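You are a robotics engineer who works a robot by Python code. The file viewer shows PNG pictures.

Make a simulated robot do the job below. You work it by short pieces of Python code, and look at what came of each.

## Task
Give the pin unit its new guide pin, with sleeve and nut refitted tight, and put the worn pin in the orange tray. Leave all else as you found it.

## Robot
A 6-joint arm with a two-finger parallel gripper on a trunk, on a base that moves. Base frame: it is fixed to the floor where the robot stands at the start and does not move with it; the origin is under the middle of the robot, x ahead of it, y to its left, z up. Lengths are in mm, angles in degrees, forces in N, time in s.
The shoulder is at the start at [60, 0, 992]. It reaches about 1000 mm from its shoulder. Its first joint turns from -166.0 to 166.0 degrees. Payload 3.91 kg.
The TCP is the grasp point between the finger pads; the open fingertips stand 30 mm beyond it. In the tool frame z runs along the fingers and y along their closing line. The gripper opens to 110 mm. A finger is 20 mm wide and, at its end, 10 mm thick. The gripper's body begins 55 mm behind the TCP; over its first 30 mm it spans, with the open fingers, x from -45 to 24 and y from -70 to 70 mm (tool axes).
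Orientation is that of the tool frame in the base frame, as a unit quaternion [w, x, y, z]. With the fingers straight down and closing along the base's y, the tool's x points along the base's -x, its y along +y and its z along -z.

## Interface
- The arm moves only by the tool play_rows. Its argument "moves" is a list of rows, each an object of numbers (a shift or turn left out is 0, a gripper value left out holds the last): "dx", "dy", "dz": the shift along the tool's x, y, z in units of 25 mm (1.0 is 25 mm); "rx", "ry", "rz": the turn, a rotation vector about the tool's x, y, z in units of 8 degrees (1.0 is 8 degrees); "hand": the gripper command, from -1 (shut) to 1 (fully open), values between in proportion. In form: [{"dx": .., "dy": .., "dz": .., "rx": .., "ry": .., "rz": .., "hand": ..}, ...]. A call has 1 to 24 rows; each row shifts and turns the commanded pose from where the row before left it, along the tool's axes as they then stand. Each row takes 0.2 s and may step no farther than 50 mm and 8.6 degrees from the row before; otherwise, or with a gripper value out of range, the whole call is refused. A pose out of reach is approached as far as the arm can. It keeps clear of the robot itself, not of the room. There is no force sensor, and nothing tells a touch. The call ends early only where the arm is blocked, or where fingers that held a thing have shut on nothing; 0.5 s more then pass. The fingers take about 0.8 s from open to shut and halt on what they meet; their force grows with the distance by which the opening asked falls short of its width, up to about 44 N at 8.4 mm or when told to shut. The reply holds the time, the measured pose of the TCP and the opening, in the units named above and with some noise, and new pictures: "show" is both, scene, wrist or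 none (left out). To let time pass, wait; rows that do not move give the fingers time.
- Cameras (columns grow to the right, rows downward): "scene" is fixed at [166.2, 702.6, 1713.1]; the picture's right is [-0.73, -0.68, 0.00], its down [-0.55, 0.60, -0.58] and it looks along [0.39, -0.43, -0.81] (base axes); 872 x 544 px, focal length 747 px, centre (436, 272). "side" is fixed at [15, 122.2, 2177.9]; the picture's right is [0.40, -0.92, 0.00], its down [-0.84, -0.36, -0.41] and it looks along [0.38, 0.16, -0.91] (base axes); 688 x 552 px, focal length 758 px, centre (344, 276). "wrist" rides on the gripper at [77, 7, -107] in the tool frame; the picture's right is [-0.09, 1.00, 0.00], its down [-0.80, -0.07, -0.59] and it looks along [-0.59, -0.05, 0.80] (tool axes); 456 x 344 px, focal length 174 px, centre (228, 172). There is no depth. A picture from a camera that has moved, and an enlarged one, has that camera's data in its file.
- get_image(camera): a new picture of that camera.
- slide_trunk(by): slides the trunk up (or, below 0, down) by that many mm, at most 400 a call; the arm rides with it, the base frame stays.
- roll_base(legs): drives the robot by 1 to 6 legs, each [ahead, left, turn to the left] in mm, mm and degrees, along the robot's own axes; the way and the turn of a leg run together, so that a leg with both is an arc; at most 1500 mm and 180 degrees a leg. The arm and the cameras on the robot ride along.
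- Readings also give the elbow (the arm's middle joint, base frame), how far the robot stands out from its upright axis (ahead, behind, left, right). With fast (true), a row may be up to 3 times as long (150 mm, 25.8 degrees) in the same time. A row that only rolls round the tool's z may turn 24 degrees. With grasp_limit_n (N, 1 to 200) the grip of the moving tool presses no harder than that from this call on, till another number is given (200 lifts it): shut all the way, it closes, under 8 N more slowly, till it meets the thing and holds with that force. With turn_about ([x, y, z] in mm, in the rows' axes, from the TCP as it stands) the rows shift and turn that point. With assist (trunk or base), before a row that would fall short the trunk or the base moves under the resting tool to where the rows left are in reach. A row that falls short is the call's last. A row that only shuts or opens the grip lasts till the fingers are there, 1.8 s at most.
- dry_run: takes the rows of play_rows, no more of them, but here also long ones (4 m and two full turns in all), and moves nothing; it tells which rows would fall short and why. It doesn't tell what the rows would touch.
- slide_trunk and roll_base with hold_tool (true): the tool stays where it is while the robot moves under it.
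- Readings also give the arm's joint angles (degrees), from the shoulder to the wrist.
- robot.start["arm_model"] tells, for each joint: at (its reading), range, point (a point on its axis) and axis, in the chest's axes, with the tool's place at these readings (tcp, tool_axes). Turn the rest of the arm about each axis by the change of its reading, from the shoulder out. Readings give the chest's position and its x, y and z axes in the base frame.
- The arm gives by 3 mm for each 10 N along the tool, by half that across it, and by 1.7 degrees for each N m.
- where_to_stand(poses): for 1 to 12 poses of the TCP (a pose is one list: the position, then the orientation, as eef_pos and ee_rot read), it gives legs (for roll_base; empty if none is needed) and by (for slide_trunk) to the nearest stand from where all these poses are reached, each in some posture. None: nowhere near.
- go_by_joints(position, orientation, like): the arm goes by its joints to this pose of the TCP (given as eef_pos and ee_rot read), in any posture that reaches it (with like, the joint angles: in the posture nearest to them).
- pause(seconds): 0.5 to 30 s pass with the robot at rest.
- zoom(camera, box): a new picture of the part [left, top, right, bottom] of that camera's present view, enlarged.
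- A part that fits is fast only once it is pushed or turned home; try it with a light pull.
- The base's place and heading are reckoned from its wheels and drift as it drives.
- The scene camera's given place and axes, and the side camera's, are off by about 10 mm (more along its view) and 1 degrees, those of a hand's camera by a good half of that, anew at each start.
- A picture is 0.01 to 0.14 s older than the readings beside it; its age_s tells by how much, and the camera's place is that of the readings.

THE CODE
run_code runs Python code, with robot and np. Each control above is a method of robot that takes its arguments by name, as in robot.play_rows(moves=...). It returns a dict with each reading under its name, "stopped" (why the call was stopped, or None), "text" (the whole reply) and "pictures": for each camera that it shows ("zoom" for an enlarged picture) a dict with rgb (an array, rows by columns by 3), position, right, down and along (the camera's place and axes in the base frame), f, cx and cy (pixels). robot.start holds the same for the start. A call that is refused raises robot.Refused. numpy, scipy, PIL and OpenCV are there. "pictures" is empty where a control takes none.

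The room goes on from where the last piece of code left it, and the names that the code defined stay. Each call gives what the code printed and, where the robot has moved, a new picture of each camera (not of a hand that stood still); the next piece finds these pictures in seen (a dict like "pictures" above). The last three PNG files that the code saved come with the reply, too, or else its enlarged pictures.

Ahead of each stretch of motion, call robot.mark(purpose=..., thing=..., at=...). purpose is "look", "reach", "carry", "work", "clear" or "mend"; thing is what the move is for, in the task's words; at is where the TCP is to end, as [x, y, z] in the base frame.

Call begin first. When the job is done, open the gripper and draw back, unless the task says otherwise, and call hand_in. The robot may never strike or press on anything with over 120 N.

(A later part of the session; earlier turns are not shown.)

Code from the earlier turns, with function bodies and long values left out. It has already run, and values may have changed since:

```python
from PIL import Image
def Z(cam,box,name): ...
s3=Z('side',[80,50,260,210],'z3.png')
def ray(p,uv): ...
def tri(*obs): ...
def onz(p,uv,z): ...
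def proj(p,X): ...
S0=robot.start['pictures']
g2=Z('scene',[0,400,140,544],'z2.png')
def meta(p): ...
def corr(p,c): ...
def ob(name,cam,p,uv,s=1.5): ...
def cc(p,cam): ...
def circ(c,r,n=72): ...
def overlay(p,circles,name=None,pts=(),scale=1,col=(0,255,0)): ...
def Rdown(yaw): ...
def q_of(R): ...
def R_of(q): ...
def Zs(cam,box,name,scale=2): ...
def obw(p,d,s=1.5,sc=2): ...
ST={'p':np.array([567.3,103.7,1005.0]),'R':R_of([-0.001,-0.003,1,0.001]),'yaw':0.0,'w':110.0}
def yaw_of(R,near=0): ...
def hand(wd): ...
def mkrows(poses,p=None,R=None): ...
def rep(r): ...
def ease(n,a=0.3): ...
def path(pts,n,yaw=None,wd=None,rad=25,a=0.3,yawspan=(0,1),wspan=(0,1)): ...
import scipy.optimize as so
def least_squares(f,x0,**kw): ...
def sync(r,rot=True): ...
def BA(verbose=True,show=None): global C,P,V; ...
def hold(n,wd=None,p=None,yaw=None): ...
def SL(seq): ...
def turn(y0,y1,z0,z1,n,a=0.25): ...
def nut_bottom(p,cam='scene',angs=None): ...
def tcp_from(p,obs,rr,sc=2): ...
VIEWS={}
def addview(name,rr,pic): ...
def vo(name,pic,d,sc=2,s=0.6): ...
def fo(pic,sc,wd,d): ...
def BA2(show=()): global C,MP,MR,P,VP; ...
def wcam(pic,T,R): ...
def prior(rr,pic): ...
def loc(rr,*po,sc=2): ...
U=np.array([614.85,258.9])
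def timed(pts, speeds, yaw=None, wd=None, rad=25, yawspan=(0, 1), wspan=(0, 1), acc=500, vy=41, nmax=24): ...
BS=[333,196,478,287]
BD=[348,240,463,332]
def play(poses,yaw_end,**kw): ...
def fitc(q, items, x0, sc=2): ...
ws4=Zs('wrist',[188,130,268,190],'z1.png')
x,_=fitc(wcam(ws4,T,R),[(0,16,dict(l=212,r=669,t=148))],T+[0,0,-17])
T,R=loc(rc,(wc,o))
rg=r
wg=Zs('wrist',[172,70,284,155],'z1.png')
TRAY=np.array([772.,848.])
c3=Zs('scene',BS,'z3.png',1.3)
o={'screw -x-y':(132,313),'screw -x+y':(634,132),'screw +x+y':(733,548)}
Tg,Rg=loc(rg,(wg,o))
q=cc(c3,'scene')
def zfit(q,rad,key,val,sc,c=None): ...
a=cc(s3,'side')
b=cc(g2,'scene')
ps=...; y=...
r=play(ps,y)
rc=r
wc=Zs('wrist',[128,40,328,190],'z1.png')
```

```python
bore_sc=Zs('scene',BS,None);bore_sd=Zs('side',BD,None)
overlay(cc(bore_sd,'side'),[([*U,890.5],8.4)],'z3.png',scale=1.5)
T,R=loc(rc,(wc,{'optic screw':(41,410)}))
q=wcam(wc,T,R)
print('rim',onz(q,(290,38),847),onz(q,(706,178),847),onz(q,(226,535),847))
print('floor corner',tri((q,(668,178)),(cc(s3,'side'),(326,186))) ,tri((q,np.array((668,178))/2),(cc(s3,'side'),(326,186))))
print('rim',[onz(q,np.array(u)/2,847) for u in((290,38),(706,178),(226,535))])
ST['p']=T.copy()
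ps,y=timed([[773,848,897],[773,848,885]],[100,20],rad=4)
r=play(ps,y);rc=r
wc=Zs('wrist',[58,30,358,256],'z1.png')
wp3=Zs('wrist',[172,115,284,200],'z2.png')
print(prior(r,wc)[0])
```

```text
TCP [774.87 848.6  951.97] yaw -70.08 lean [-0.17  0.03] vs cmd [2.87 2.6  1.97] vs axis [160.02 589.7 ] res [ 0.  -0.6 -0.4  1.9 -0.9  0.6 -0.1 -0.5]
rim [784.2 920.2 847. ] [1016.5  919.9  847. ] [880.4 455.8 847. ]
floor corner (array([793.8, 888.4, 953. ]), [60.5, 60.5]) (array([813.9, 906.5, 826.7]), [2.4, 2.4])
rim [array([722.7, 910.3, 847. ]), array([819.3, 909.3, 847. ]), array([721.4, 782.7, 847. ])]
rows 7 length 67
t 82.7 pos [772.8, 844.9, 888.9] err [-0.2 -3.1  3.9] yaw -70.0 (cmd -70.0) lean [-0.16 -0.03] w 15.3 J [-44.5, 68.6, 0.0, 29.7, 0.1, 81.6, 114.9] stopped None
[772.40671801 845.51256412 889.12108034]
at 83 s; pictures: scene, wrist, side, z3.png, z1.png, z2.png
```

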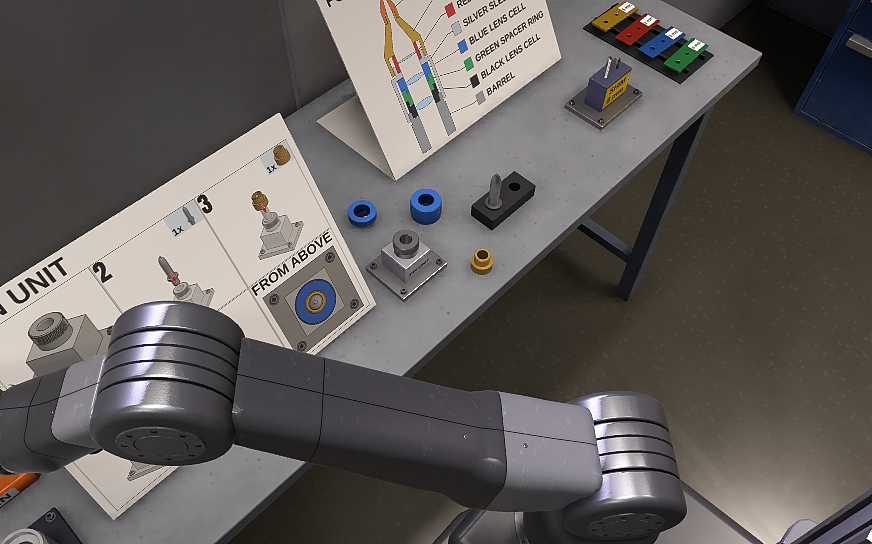

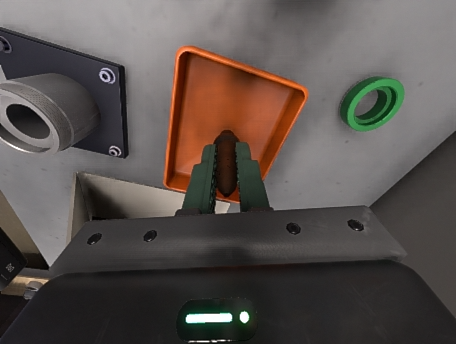

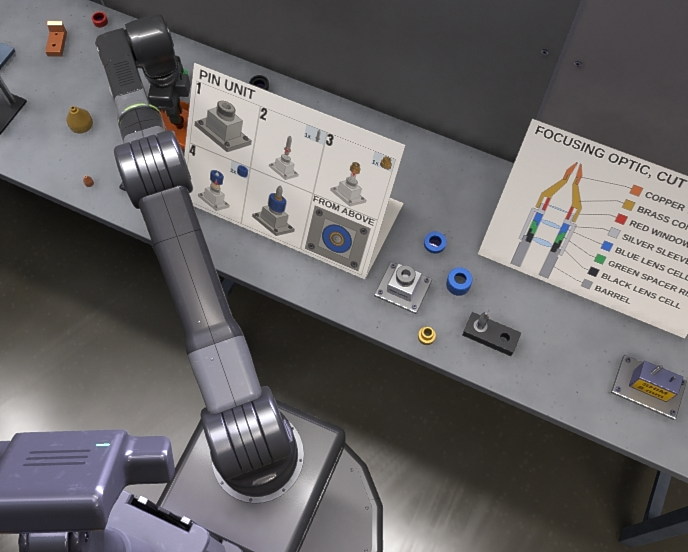

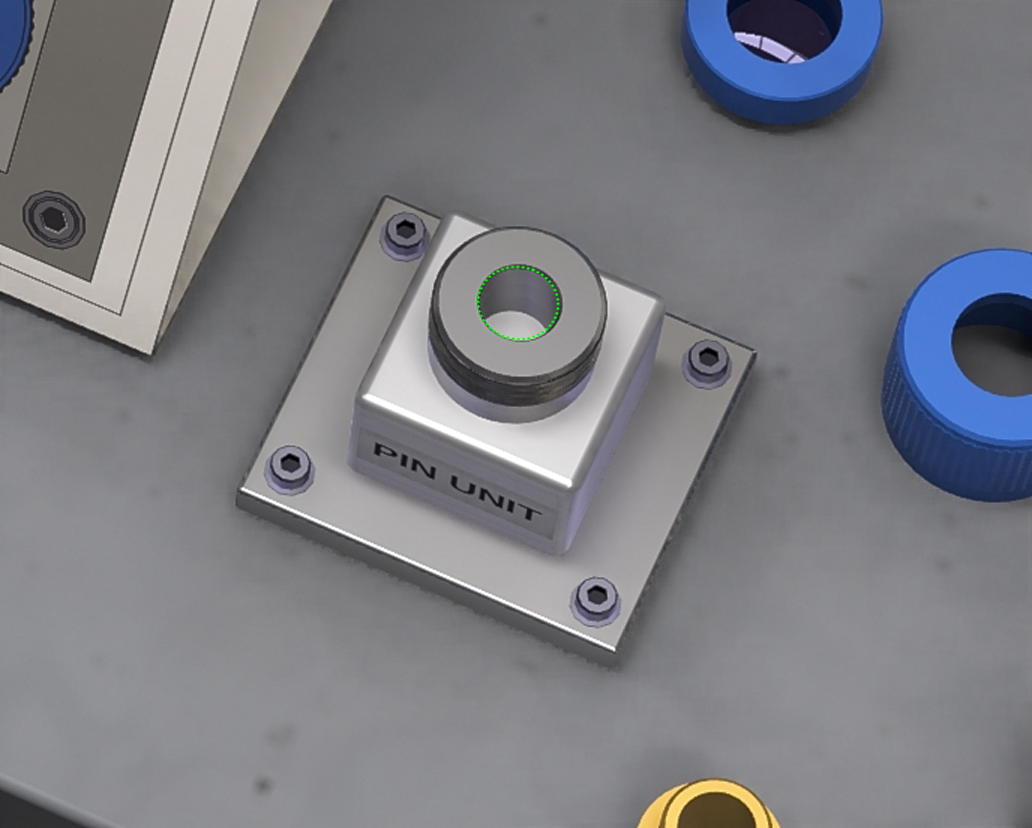

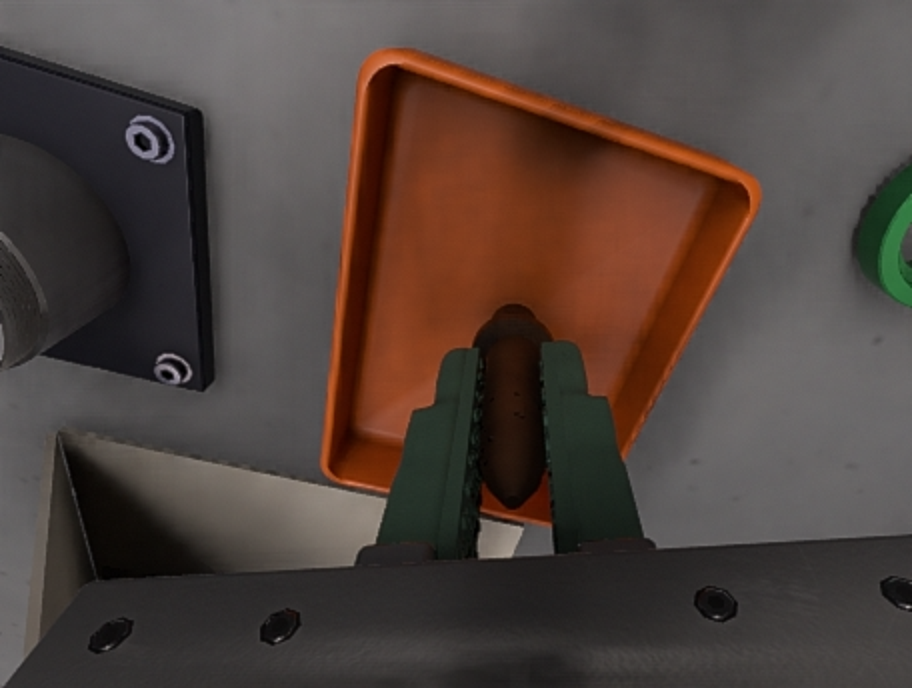

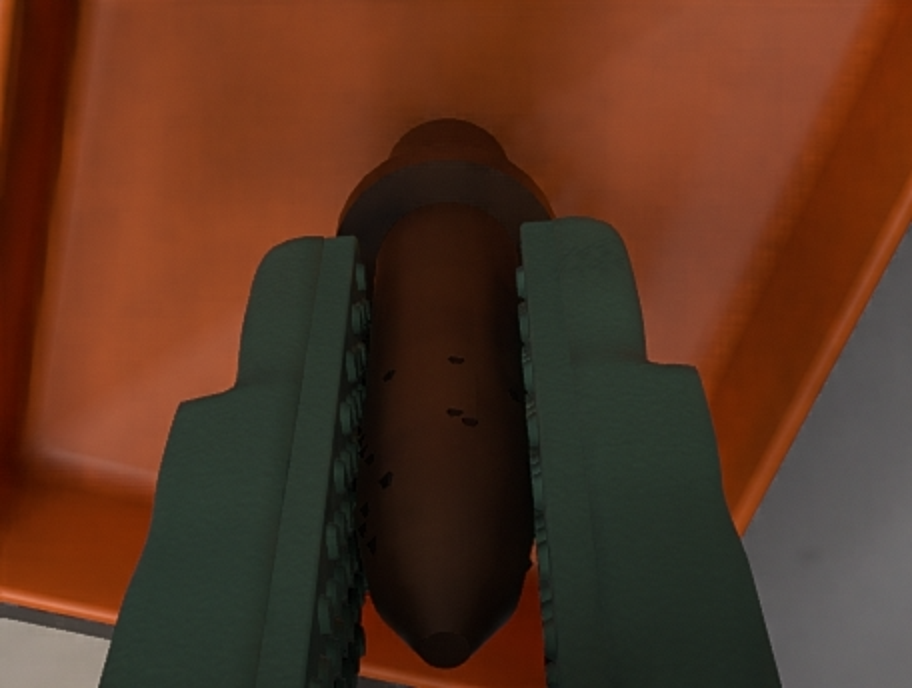

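```python
robot.mark(purpose='clear',thing='worn pin',at=[773,848,960])
r=play(hold(1,40),-70);rc=r
wp3=Zs('wrist',[172,115,284,200],'z2.png')
print(prior(r,wp3)[0])
BH=[440,150,585,241]
hold_sc=Zs('scene',BH,None);hold_sd=Zs('side',[435,280,550,372],None)
N=P['new tip'][:2]
overlay(cc(hold_sc,'scene'),[([*N,848.4],12.8)],'z1.png',pts=[P['new tip']],scale=1.3);overlay(cc(hold_sd,'side'),[([*N,848.4],12.8)],'z3.png',pts=[P['new tip']],scale=1.3);
```

```text
t 84.1 pos [771.5, 844.2, 885.4] err [-1.5 -3.8  0.4] yaw -70.0 (cmd -70.0) lean [-0.16 -0.03] w 40.1 J [-44.5, 68.5, 0.0, 30.4, 0.1, 81.1, 114.9] stopped None
[771.59992    844.80315913 885.46733308]
at 84 s; pictures: scene, wrist, side, z2.png, z1.png, z3.png
```

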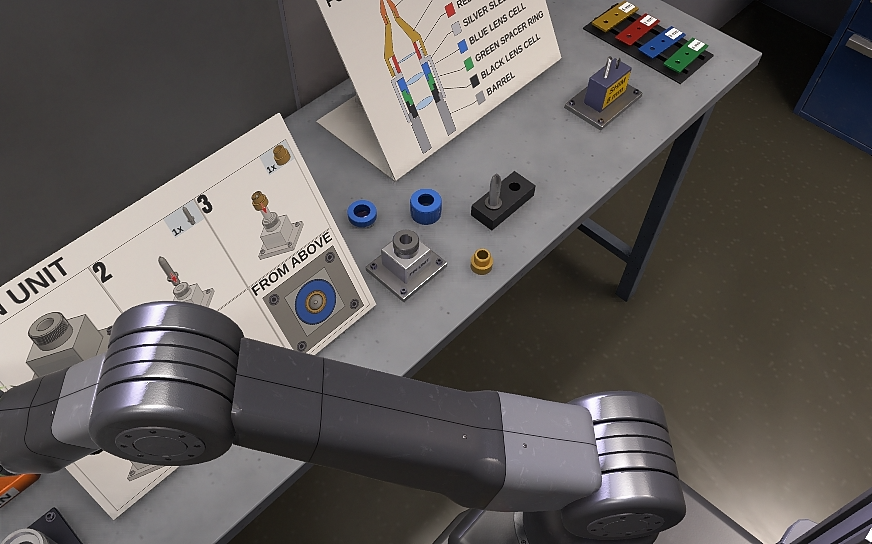

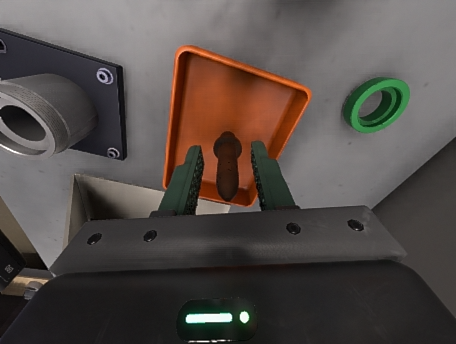

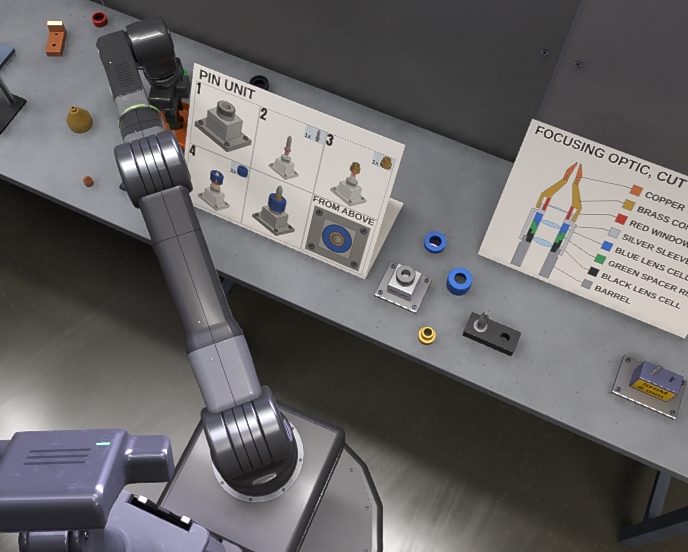

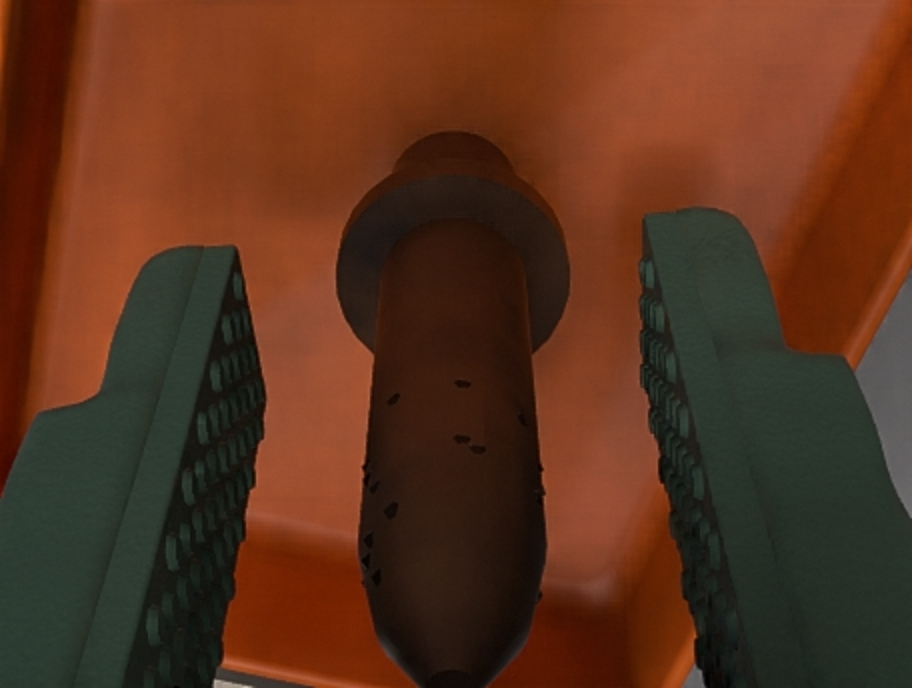

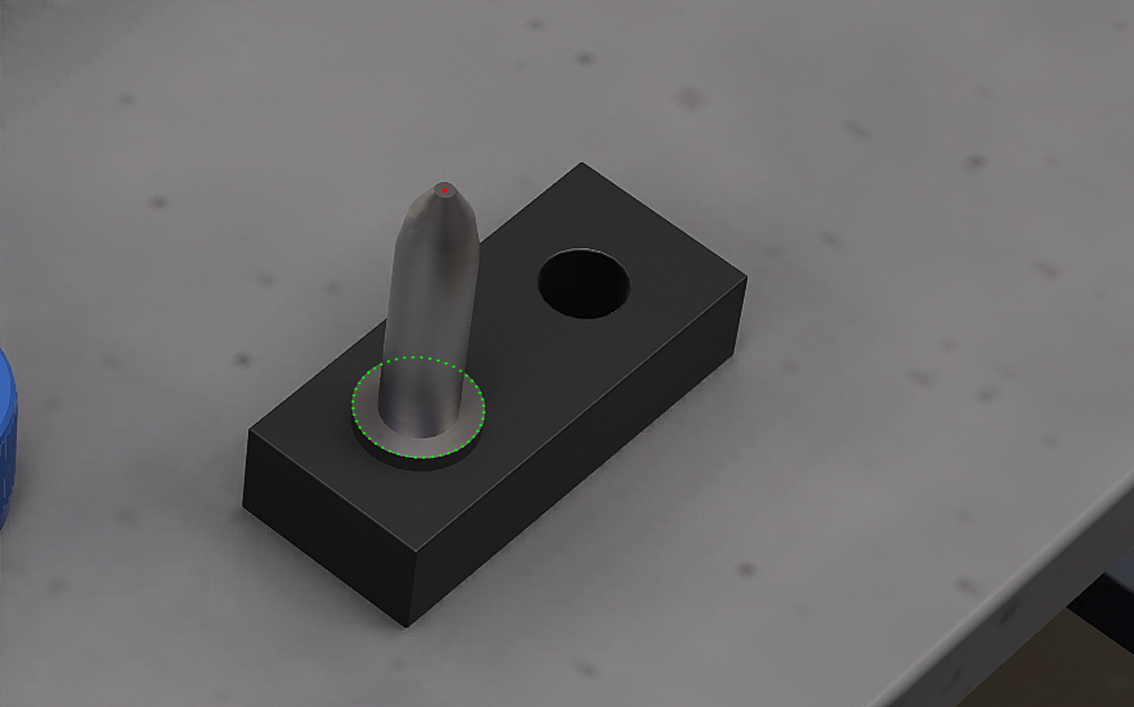

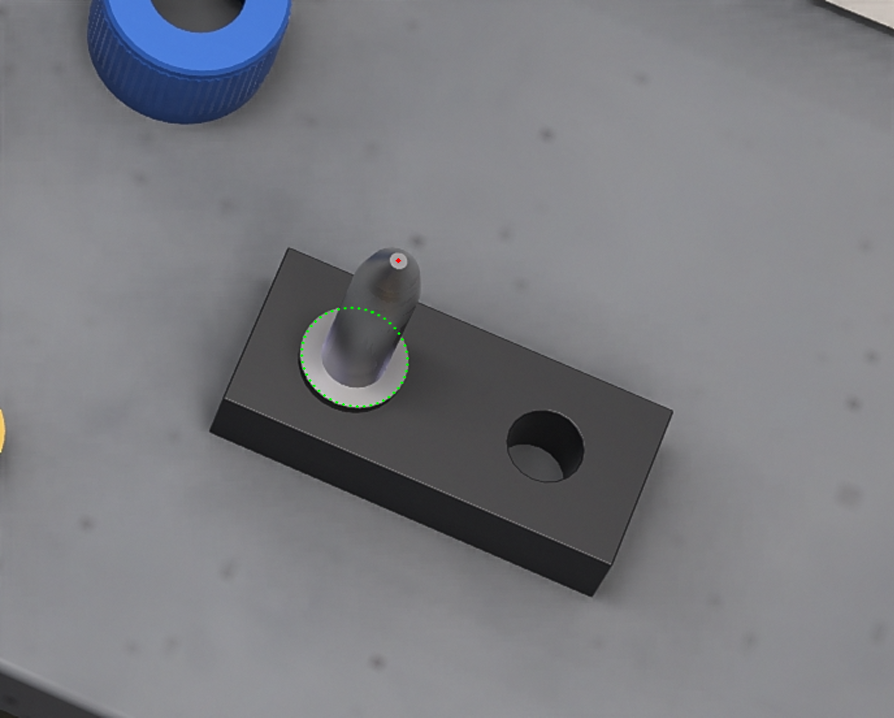

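```python
ST['p']=np.array([771.8,845.5,885.3])
ps,y=timed([[771.8,845.5,955]],[130])
r=play(ps,y)
wt=Zs('wrist',[128,40,328,190],'z3.png')
robot.mark(purpose='reach',thing='new guide pin',at=[*N,889])
ps,y=timed([[595,845,975],[*N,975],[*N,889]],[235,243,130],yaw=-15,rad=[80,35],yawspan=(0.2,0.85),acc=700)
if len(ps)>24:
    ps,y=timed([[595,845,975],[*N,975],[*N,925]],[240,245,170],yaw=-15,rad=[80,25],yawspan=(0.2,0.85),acc=800)
r=play(ps,y);rc=r
wc=Zs('wrist',[128,80,288,200],'z1.png')
wn=Zs('wrist',[172,115,284,200],'z2.png')
```

```text
rows 4 length 70
t 85.4 pos [772.2, 842.8, 954.4] err [ 0.4 -2.7 -0.6] yaw -70.0 (cmd -70.0) lean [-0.16 -0.03] w 40.1 J [-44.5, 65.4, 0.0, 25.6, 0.1, 89.0, 114.9] stopped None
rows 23 length 972
t 91.0 pos [588.6, 92.9, 888.6] err [-2.6 -0.7 -0.4] yaw -15.3 (cmd -15.0) lean [-0.11  0.02] w 40.1 J [28.6, 37.6, 0.0, 92.3, -0.1, 50.1, -12.9] stopped None
at 91 s; pictures: scene, wrist, side, z3.png, z1.png, z2.png
```

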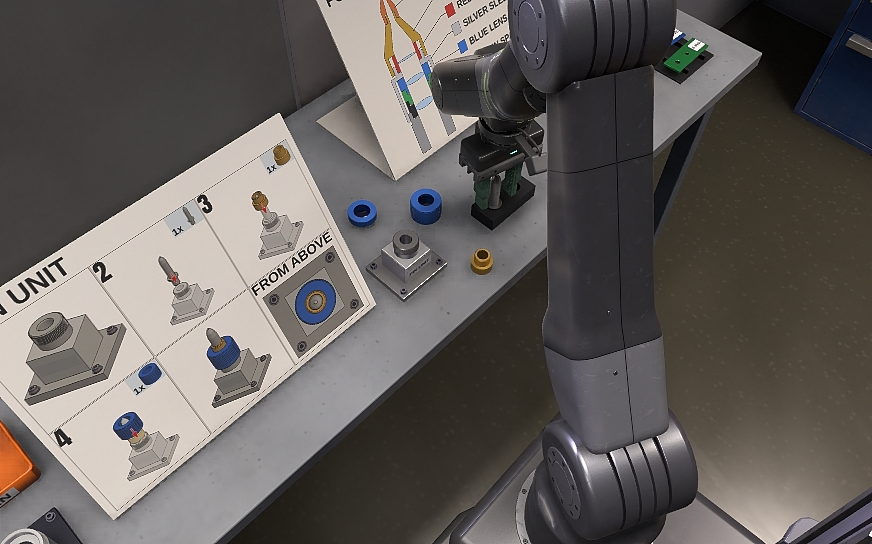

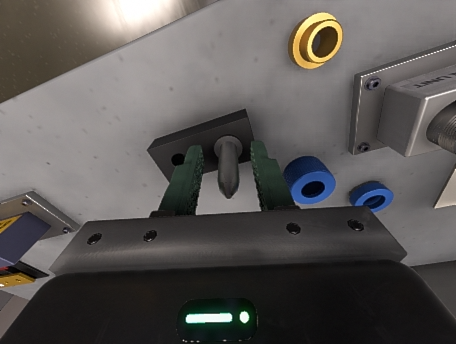

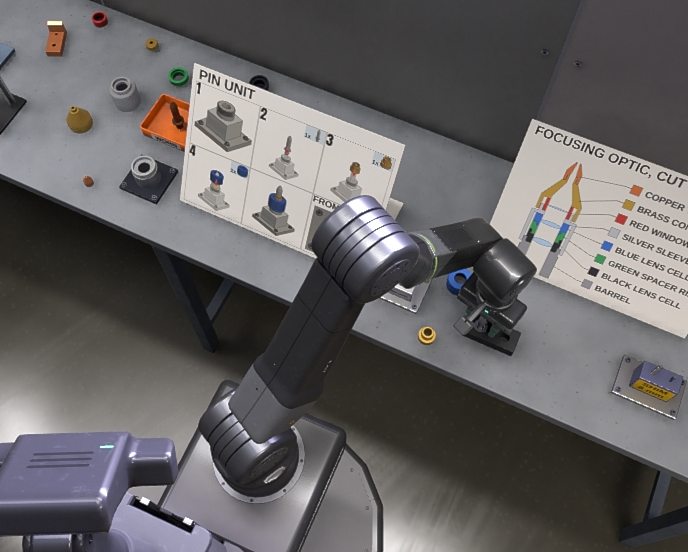

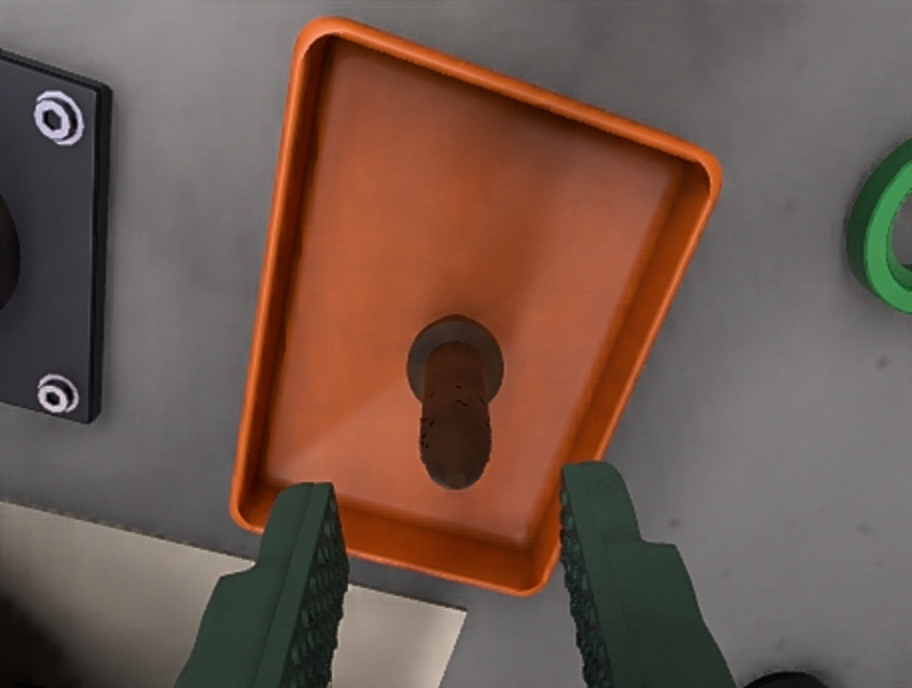

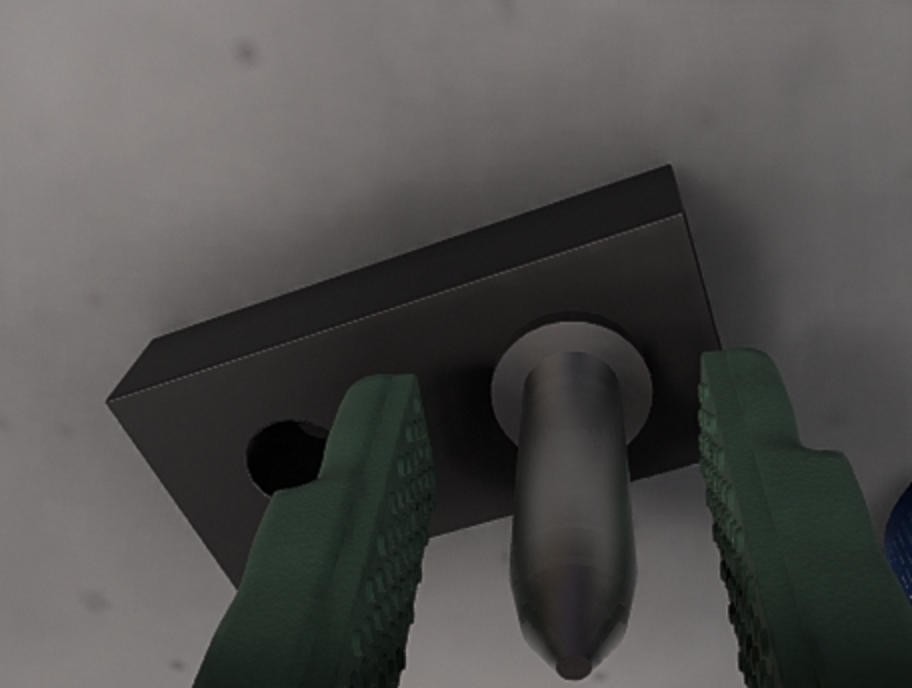

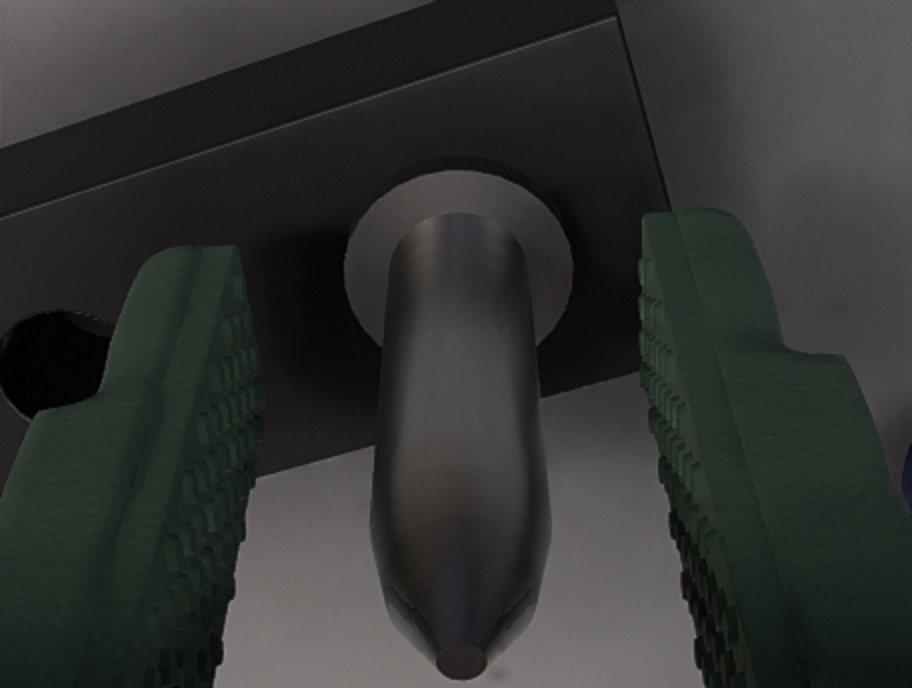

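```python
o1={'h -x-y':(107,402),'h -x-y bottom':(154,339),'h -x+y':(682,212),'h -x+y bottom':(671,164)};o2={'new tip':(461.5,662)}
T,R=loc(rc,(wc,o1),(wn,o2));addview('np',rc,wc);vo('np',wc,o1,s=.6);vo('np',wn,o2,s=.4)
ST['p']=T.copy()
r=play([(np.array([*N,889.]),Rdown(-15),0)],-15,grasp_limit_n=40)
if r['grip_width']>18: r=play(hold(1,0),-15)
rg=r;wn1=Zs('wrist',[172,115,284,200],'z1.png')
robot.mark(purpose='carry',thing='new guide pin',at=[*U,935])
ps,y=timed([[*N,915],[*N,985],[*U,985],[*U,960]],[45,140,180,60],rad=[5,35,18])
r=play(ps,y);rc=r
wn2_=Zs('wrist',[172,115,284,200],None)
wc=Zs('wrist',[172,66,284,151],'z2.png')
c3=Zs('scene',BS,'z3.png',1.3)
```

```text
TCP [589.05  92.96 889.13] yaw -15.23 lean [-0.04 -0.08] vs cmd [-2.19 -0.63  0.13] vs axis [ -25.8  -165.94] res [-0.1  0.6 -0.1  0.2  0.5 -0.  -0.   0.2 -0.3 -0.3  0.7 -1.9  0.2 -0.3
 -0.6  0.4]
t 91.7 pos [590.7, 94.4, 888.7] err [-0.5  0.8 -0.3] yaw -15.3 (cmd -15.0) lean [-0.11  0.02] w 15.0 J [28.4, 37.7, 0.0, 92.2, -0.1, 50.1, -12.7] stopped None
rows 13 length 269
t 94.8 pos [614.8, 259.0, 959.6] err [-0.1  0.1 -0.4] yaw -15.3 (cmd -15.0) lean [-0.11  0.02] w 15.0 J [7.0, 25.6, 0.0, 97.2, 0.0, 57.3, 8.7] stopped None
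at 95 s; pictures: scene, wrist, side, z1.png, z2.png, z3.png
```

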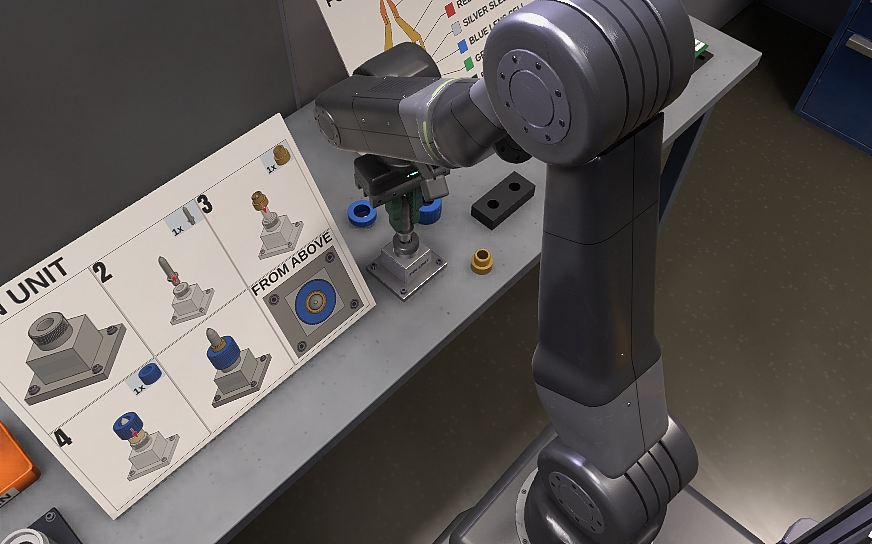

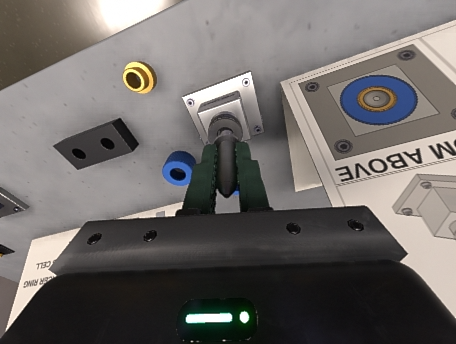

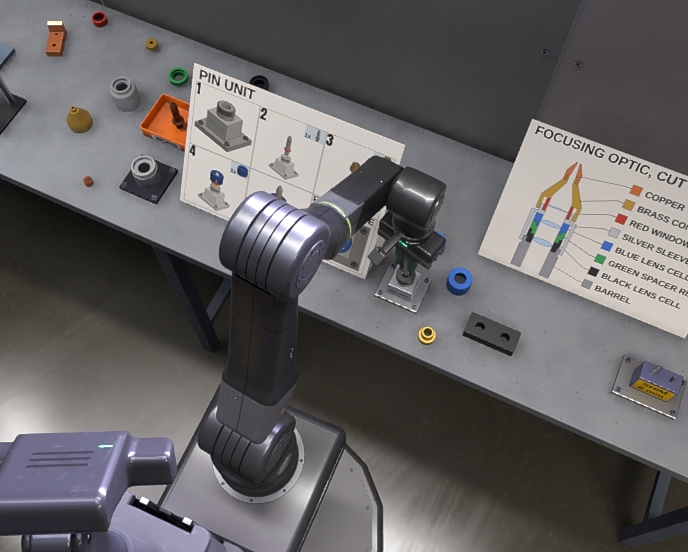

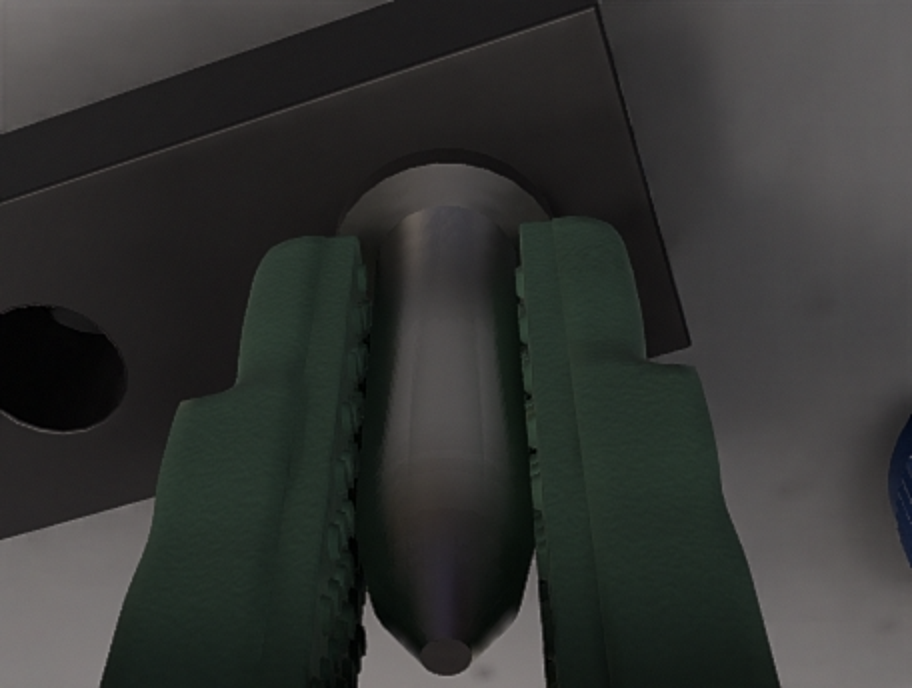

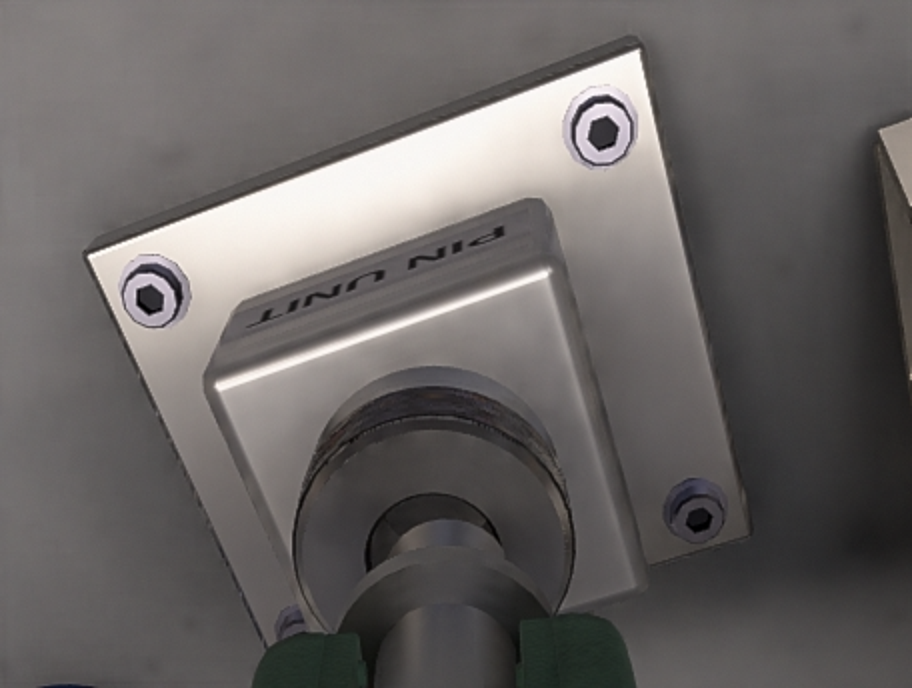

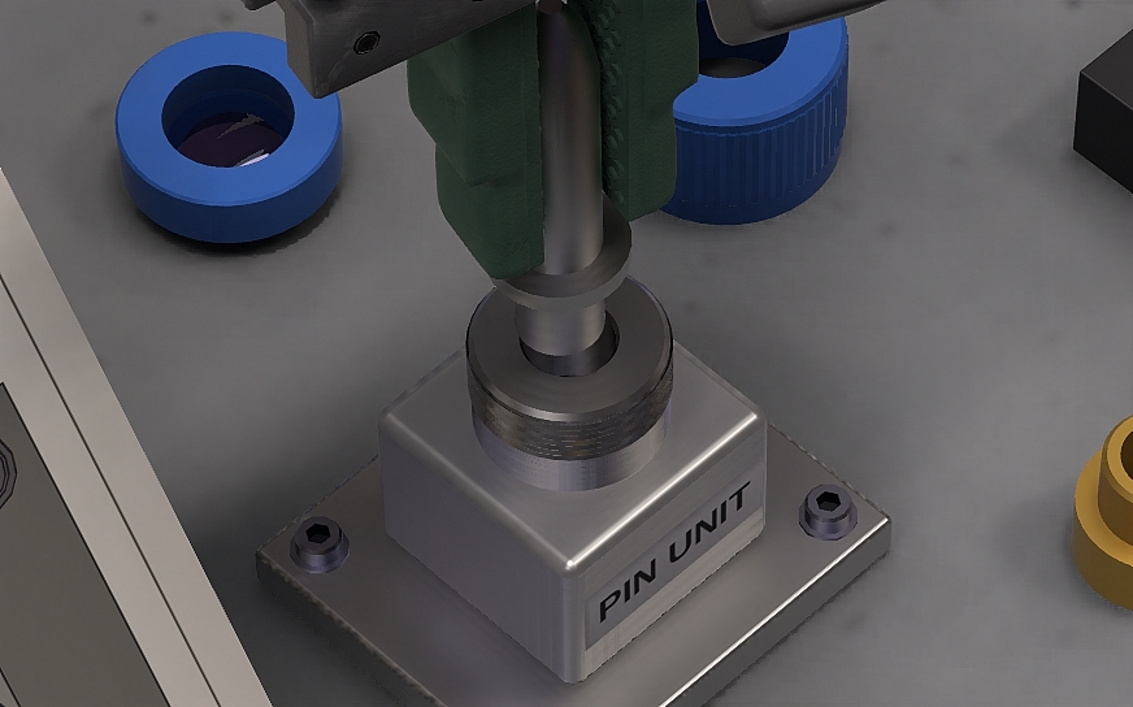

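```python
o={'screw -x-y':(150,299),'screw -x+y':(603,133),'screw +x+y':(699,520)}
T,R=loc(rc,(wc,o))
Tg2,Rg2=loc(rg,(wn1,{'new tip':(446,657),'h +x+y':(692,345),'h -x+y':(595,7)}))
inh=Rg2.inv().apply(np.array([*N,825.3])-Tg2);print('spigot in hand',inh,'-> world',T+R.apply(inh),'offset',(T+R.apply(inh))[:2]-U)
print('worn in hand',Rg.inv().apply(np.array([*U,871.4])-Tg))
c4=Zs('side',BD,None)
X=T+R.apply(inh)
def crop(im,box,name,sc): Image.fromarray(im).crop(box).resize((int((box[2]-box[0])*sc),int((box[3]-box[1])*sc)),Image.BICUBIC).save(name)
cs=[(X,7.9),(X+[0,0,23.1],12.8),([*U,890.5],8.5)]
crop(overlay(cc(c3,'scene'),cs,scale=4),(1300,700,2200,1400),'z1.png',1)
crop(overlay(cc(c4,'side'),cs,scale=4),(1000,400,1800,1100),'z2.png',1)
wz=Zs('wrist',[189,105,265,162],None)
overlay(wcam(wz,T,R),cs,'z3.png',scale=2.5);
```

```text
TCP [614.82 260.94 959.29] yaw -15.18 lean [-0.15 -0.04] vs cmd [-0.03  2.04 -0.71] vs axis [-0.03  2.04] res [-0.5  0.8  0.3  0.4  0.3 -1.5 -0.3  1.2 -0.7 -0.   0.5  1.1]
TCP [590.28  94.19 888.94] yaw -15.31 lean [0.12 0.45] vs cmd [ -24.57 -164.71  -71.06] vs axis [ -24.57 -164.71] res [-2.6 -0.5  1.6 -0.6  2.   1.2 -0.2 -1.7  0.5  4.4 -2.  -0.8]
spigot in hand [-1.08906137 -0.83647435 63.63334988] -> world [615.47945258 259.80783429 895.65255564] offset [0.62945258 0.90783429]
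worn in hand [-7.83218093e-01  5.48340809e-02  6.32752511e+01]
at 95 s; pictures: z1.png, z2.png, z3.png
```

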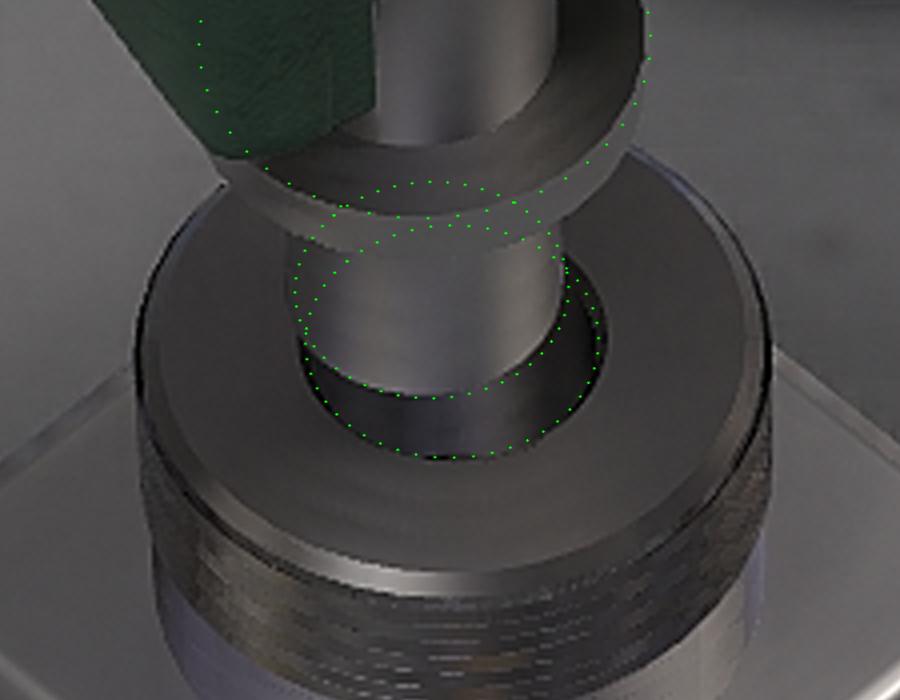

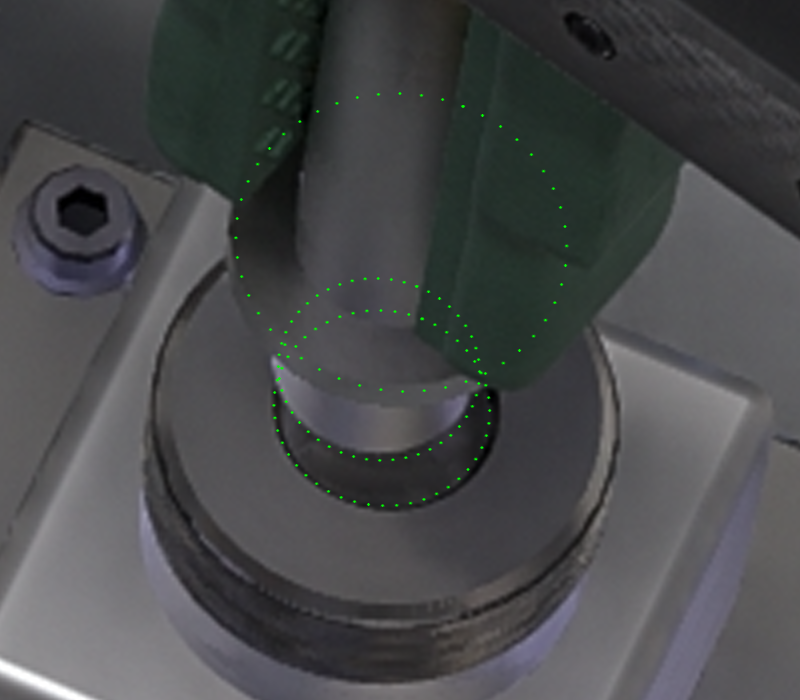

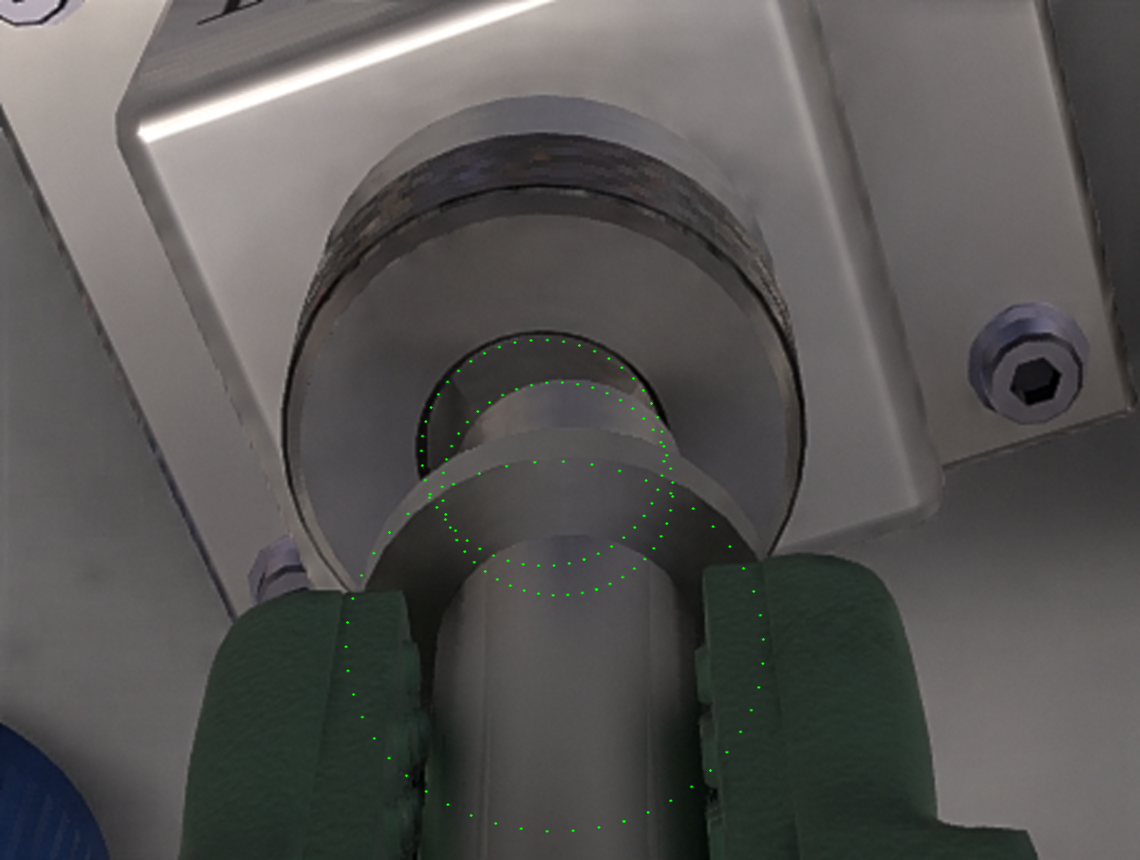

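```python
inh=np.array([-1.0,-0.05,63.5])
ST['p']=T.copy()
tgt=T+[-0.75,-1.65,-3.3]
r=play([(tgt,Rdown(-15),None)],-15);rc=r
wc=Zs('wrist',[172,66,284,151],'z2.png')
c3=Zs('scene',BS,None);c4=Zs('side',BD,None)
X=np.array([*U,tgt[2]-63.5]);cs=[(X,7.9),(X+[0,0,23.1],12.8)]
crop(overlay(cc(c3,'scene'),cs,scale=4),(1300,700,2200,1400),'z1.png',1)
crop(overlay(cc(c4,'side'),cs,scale=4),(1000,400,1800,1100),'z3.png',1)
```

```text
t 95.5 pos [613.8, 258.5, 954.8] err [-0.3 -0.8 -1.2] yaw -15.3 (cmd -15.0) lean [-0.11  0.02] w 15.0 J [7.2, 25.9, 0.0, 97.5, 0.0, 56.7, 8.5] stopped None
at 95 s; pictures: scene, wrist, side, z2.png, z1.png, z3.png
```

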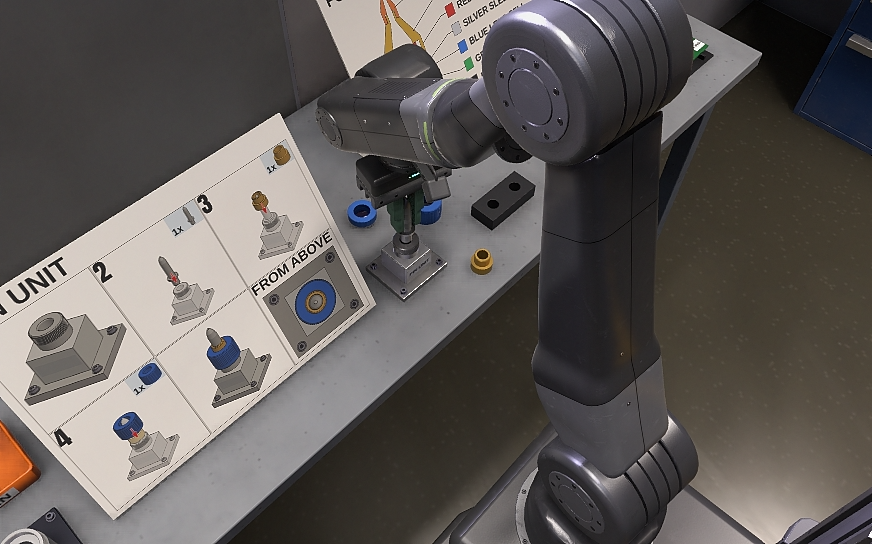

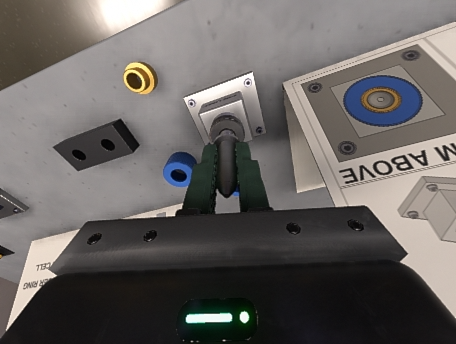

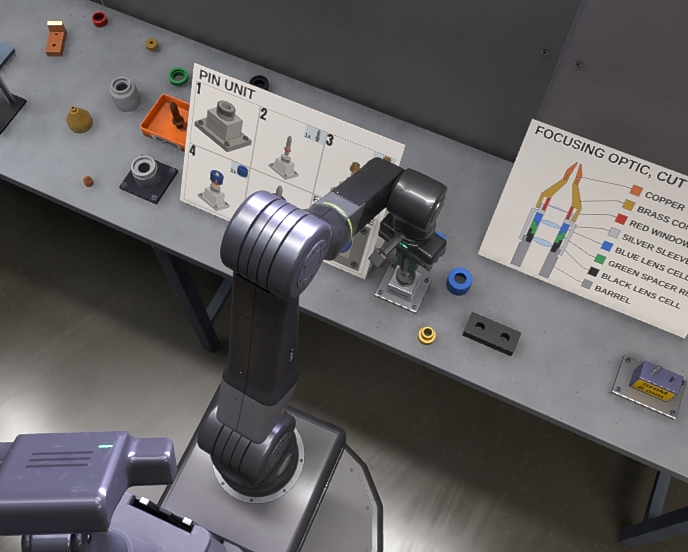

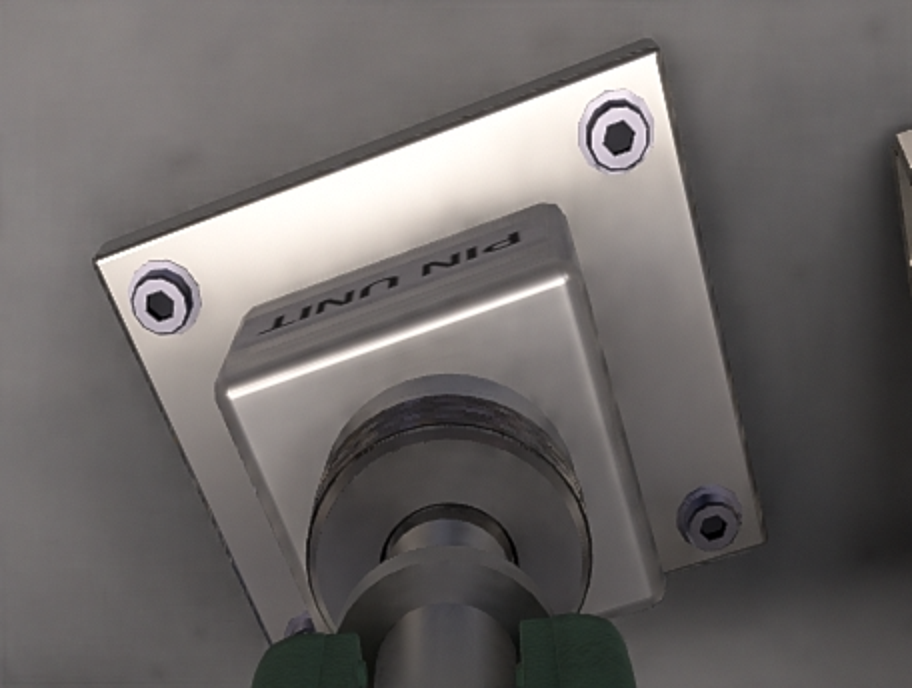

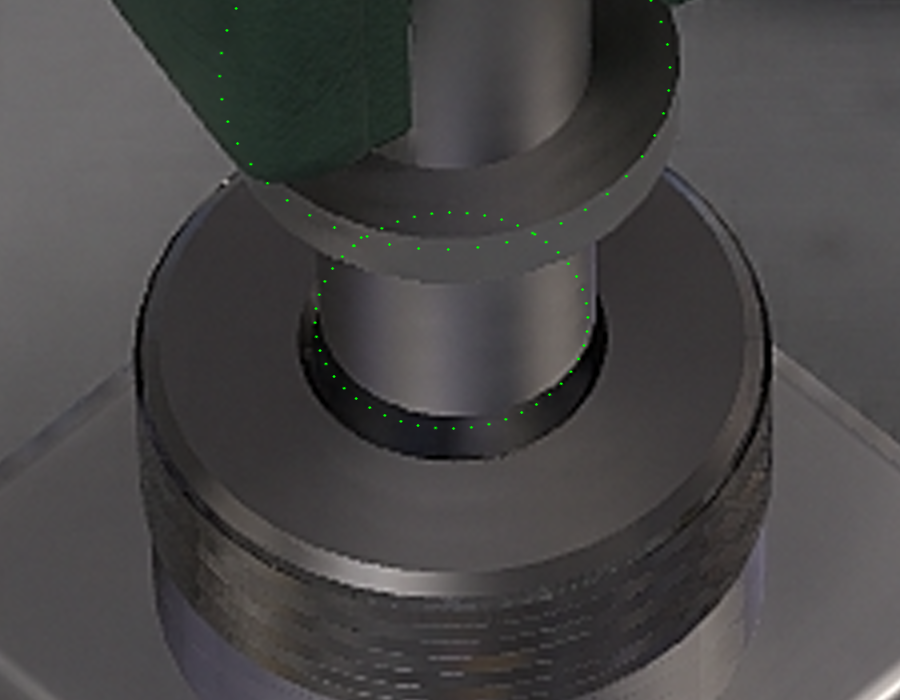

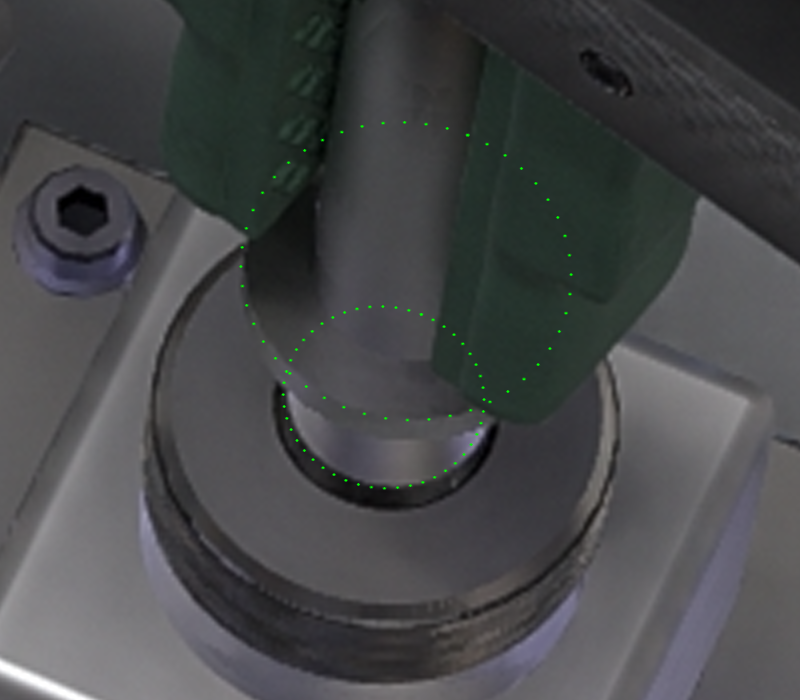

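```python
o={'screw -x-y':(160,306),'screw -x+y':(619,137),'screw +x+y':(713,528)}
T,R=loc(rc,(wc,o));off=(T+R.apply(inh))[:2]-U;print(off)
ST['p']=T.copy();xy=T[:2]-np.clip(off,-.5,.5)*0.8
zs=[955,953,950.5,947,943,939,936,934,932.5]
r=play([(np.array([*xy,z]),Rdown(-15),None) for z in zs[:4]],-15)
if r['eef_pos'][2]<950.5:
    robot.mark(purpose='work',thing='new guide pin (press home)',at=[*U,935])
    r=play([(np.array([*xy,z]),Rdown(-15),None) for z in zs[4:]],-15)
rc=r
wc=Zs('wrist',[172,70,284,155],'z2.png')
c3=Zs('scene',BS,None)
overlay(cc(c3,'scene'),[([*U,894.5],12.8),([*U,890.5],12.8)],'z3.png',pts=[P['worn tip']],scale=1.5);
```

```text
TCP [613.99 259.06 956.03] yaw -15.21 lean [-0.12 -0.03] vs cmd [-0.08 -0.23  0.04] vs axis [-0.86  0.16] res [-1.2  0.3  0.1  1.2  1.2 -1.5  1.2 -0.2  0.9 -0.2  0.1  0.9]
[-0.03974012 -0.17839061]
t 96.8 pos [613.3, 259.0, 945.7] err [-0.7 -0.2 -1.3] yaw -15.3 (cmd -15.0) lean [0. 0.] w 15.0 J [7.2, 26.8, 0.0, 98.2, 0.0, 55.0, 8.5] stopped None
t 98.1 pos [614.4, 258.4, 934.7] err [ 0.4 -0.8  2.2] yaw -15.3 (cmd -15.0) lean [-0.13 -0.1 ] w 15.0 J [7.2, 28.0, 0.0, 98.8, -0.1, 53.1, 8.5] stopped None
at 98 s; pictures: scene, wrist, side, z2.png, z3.png
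```

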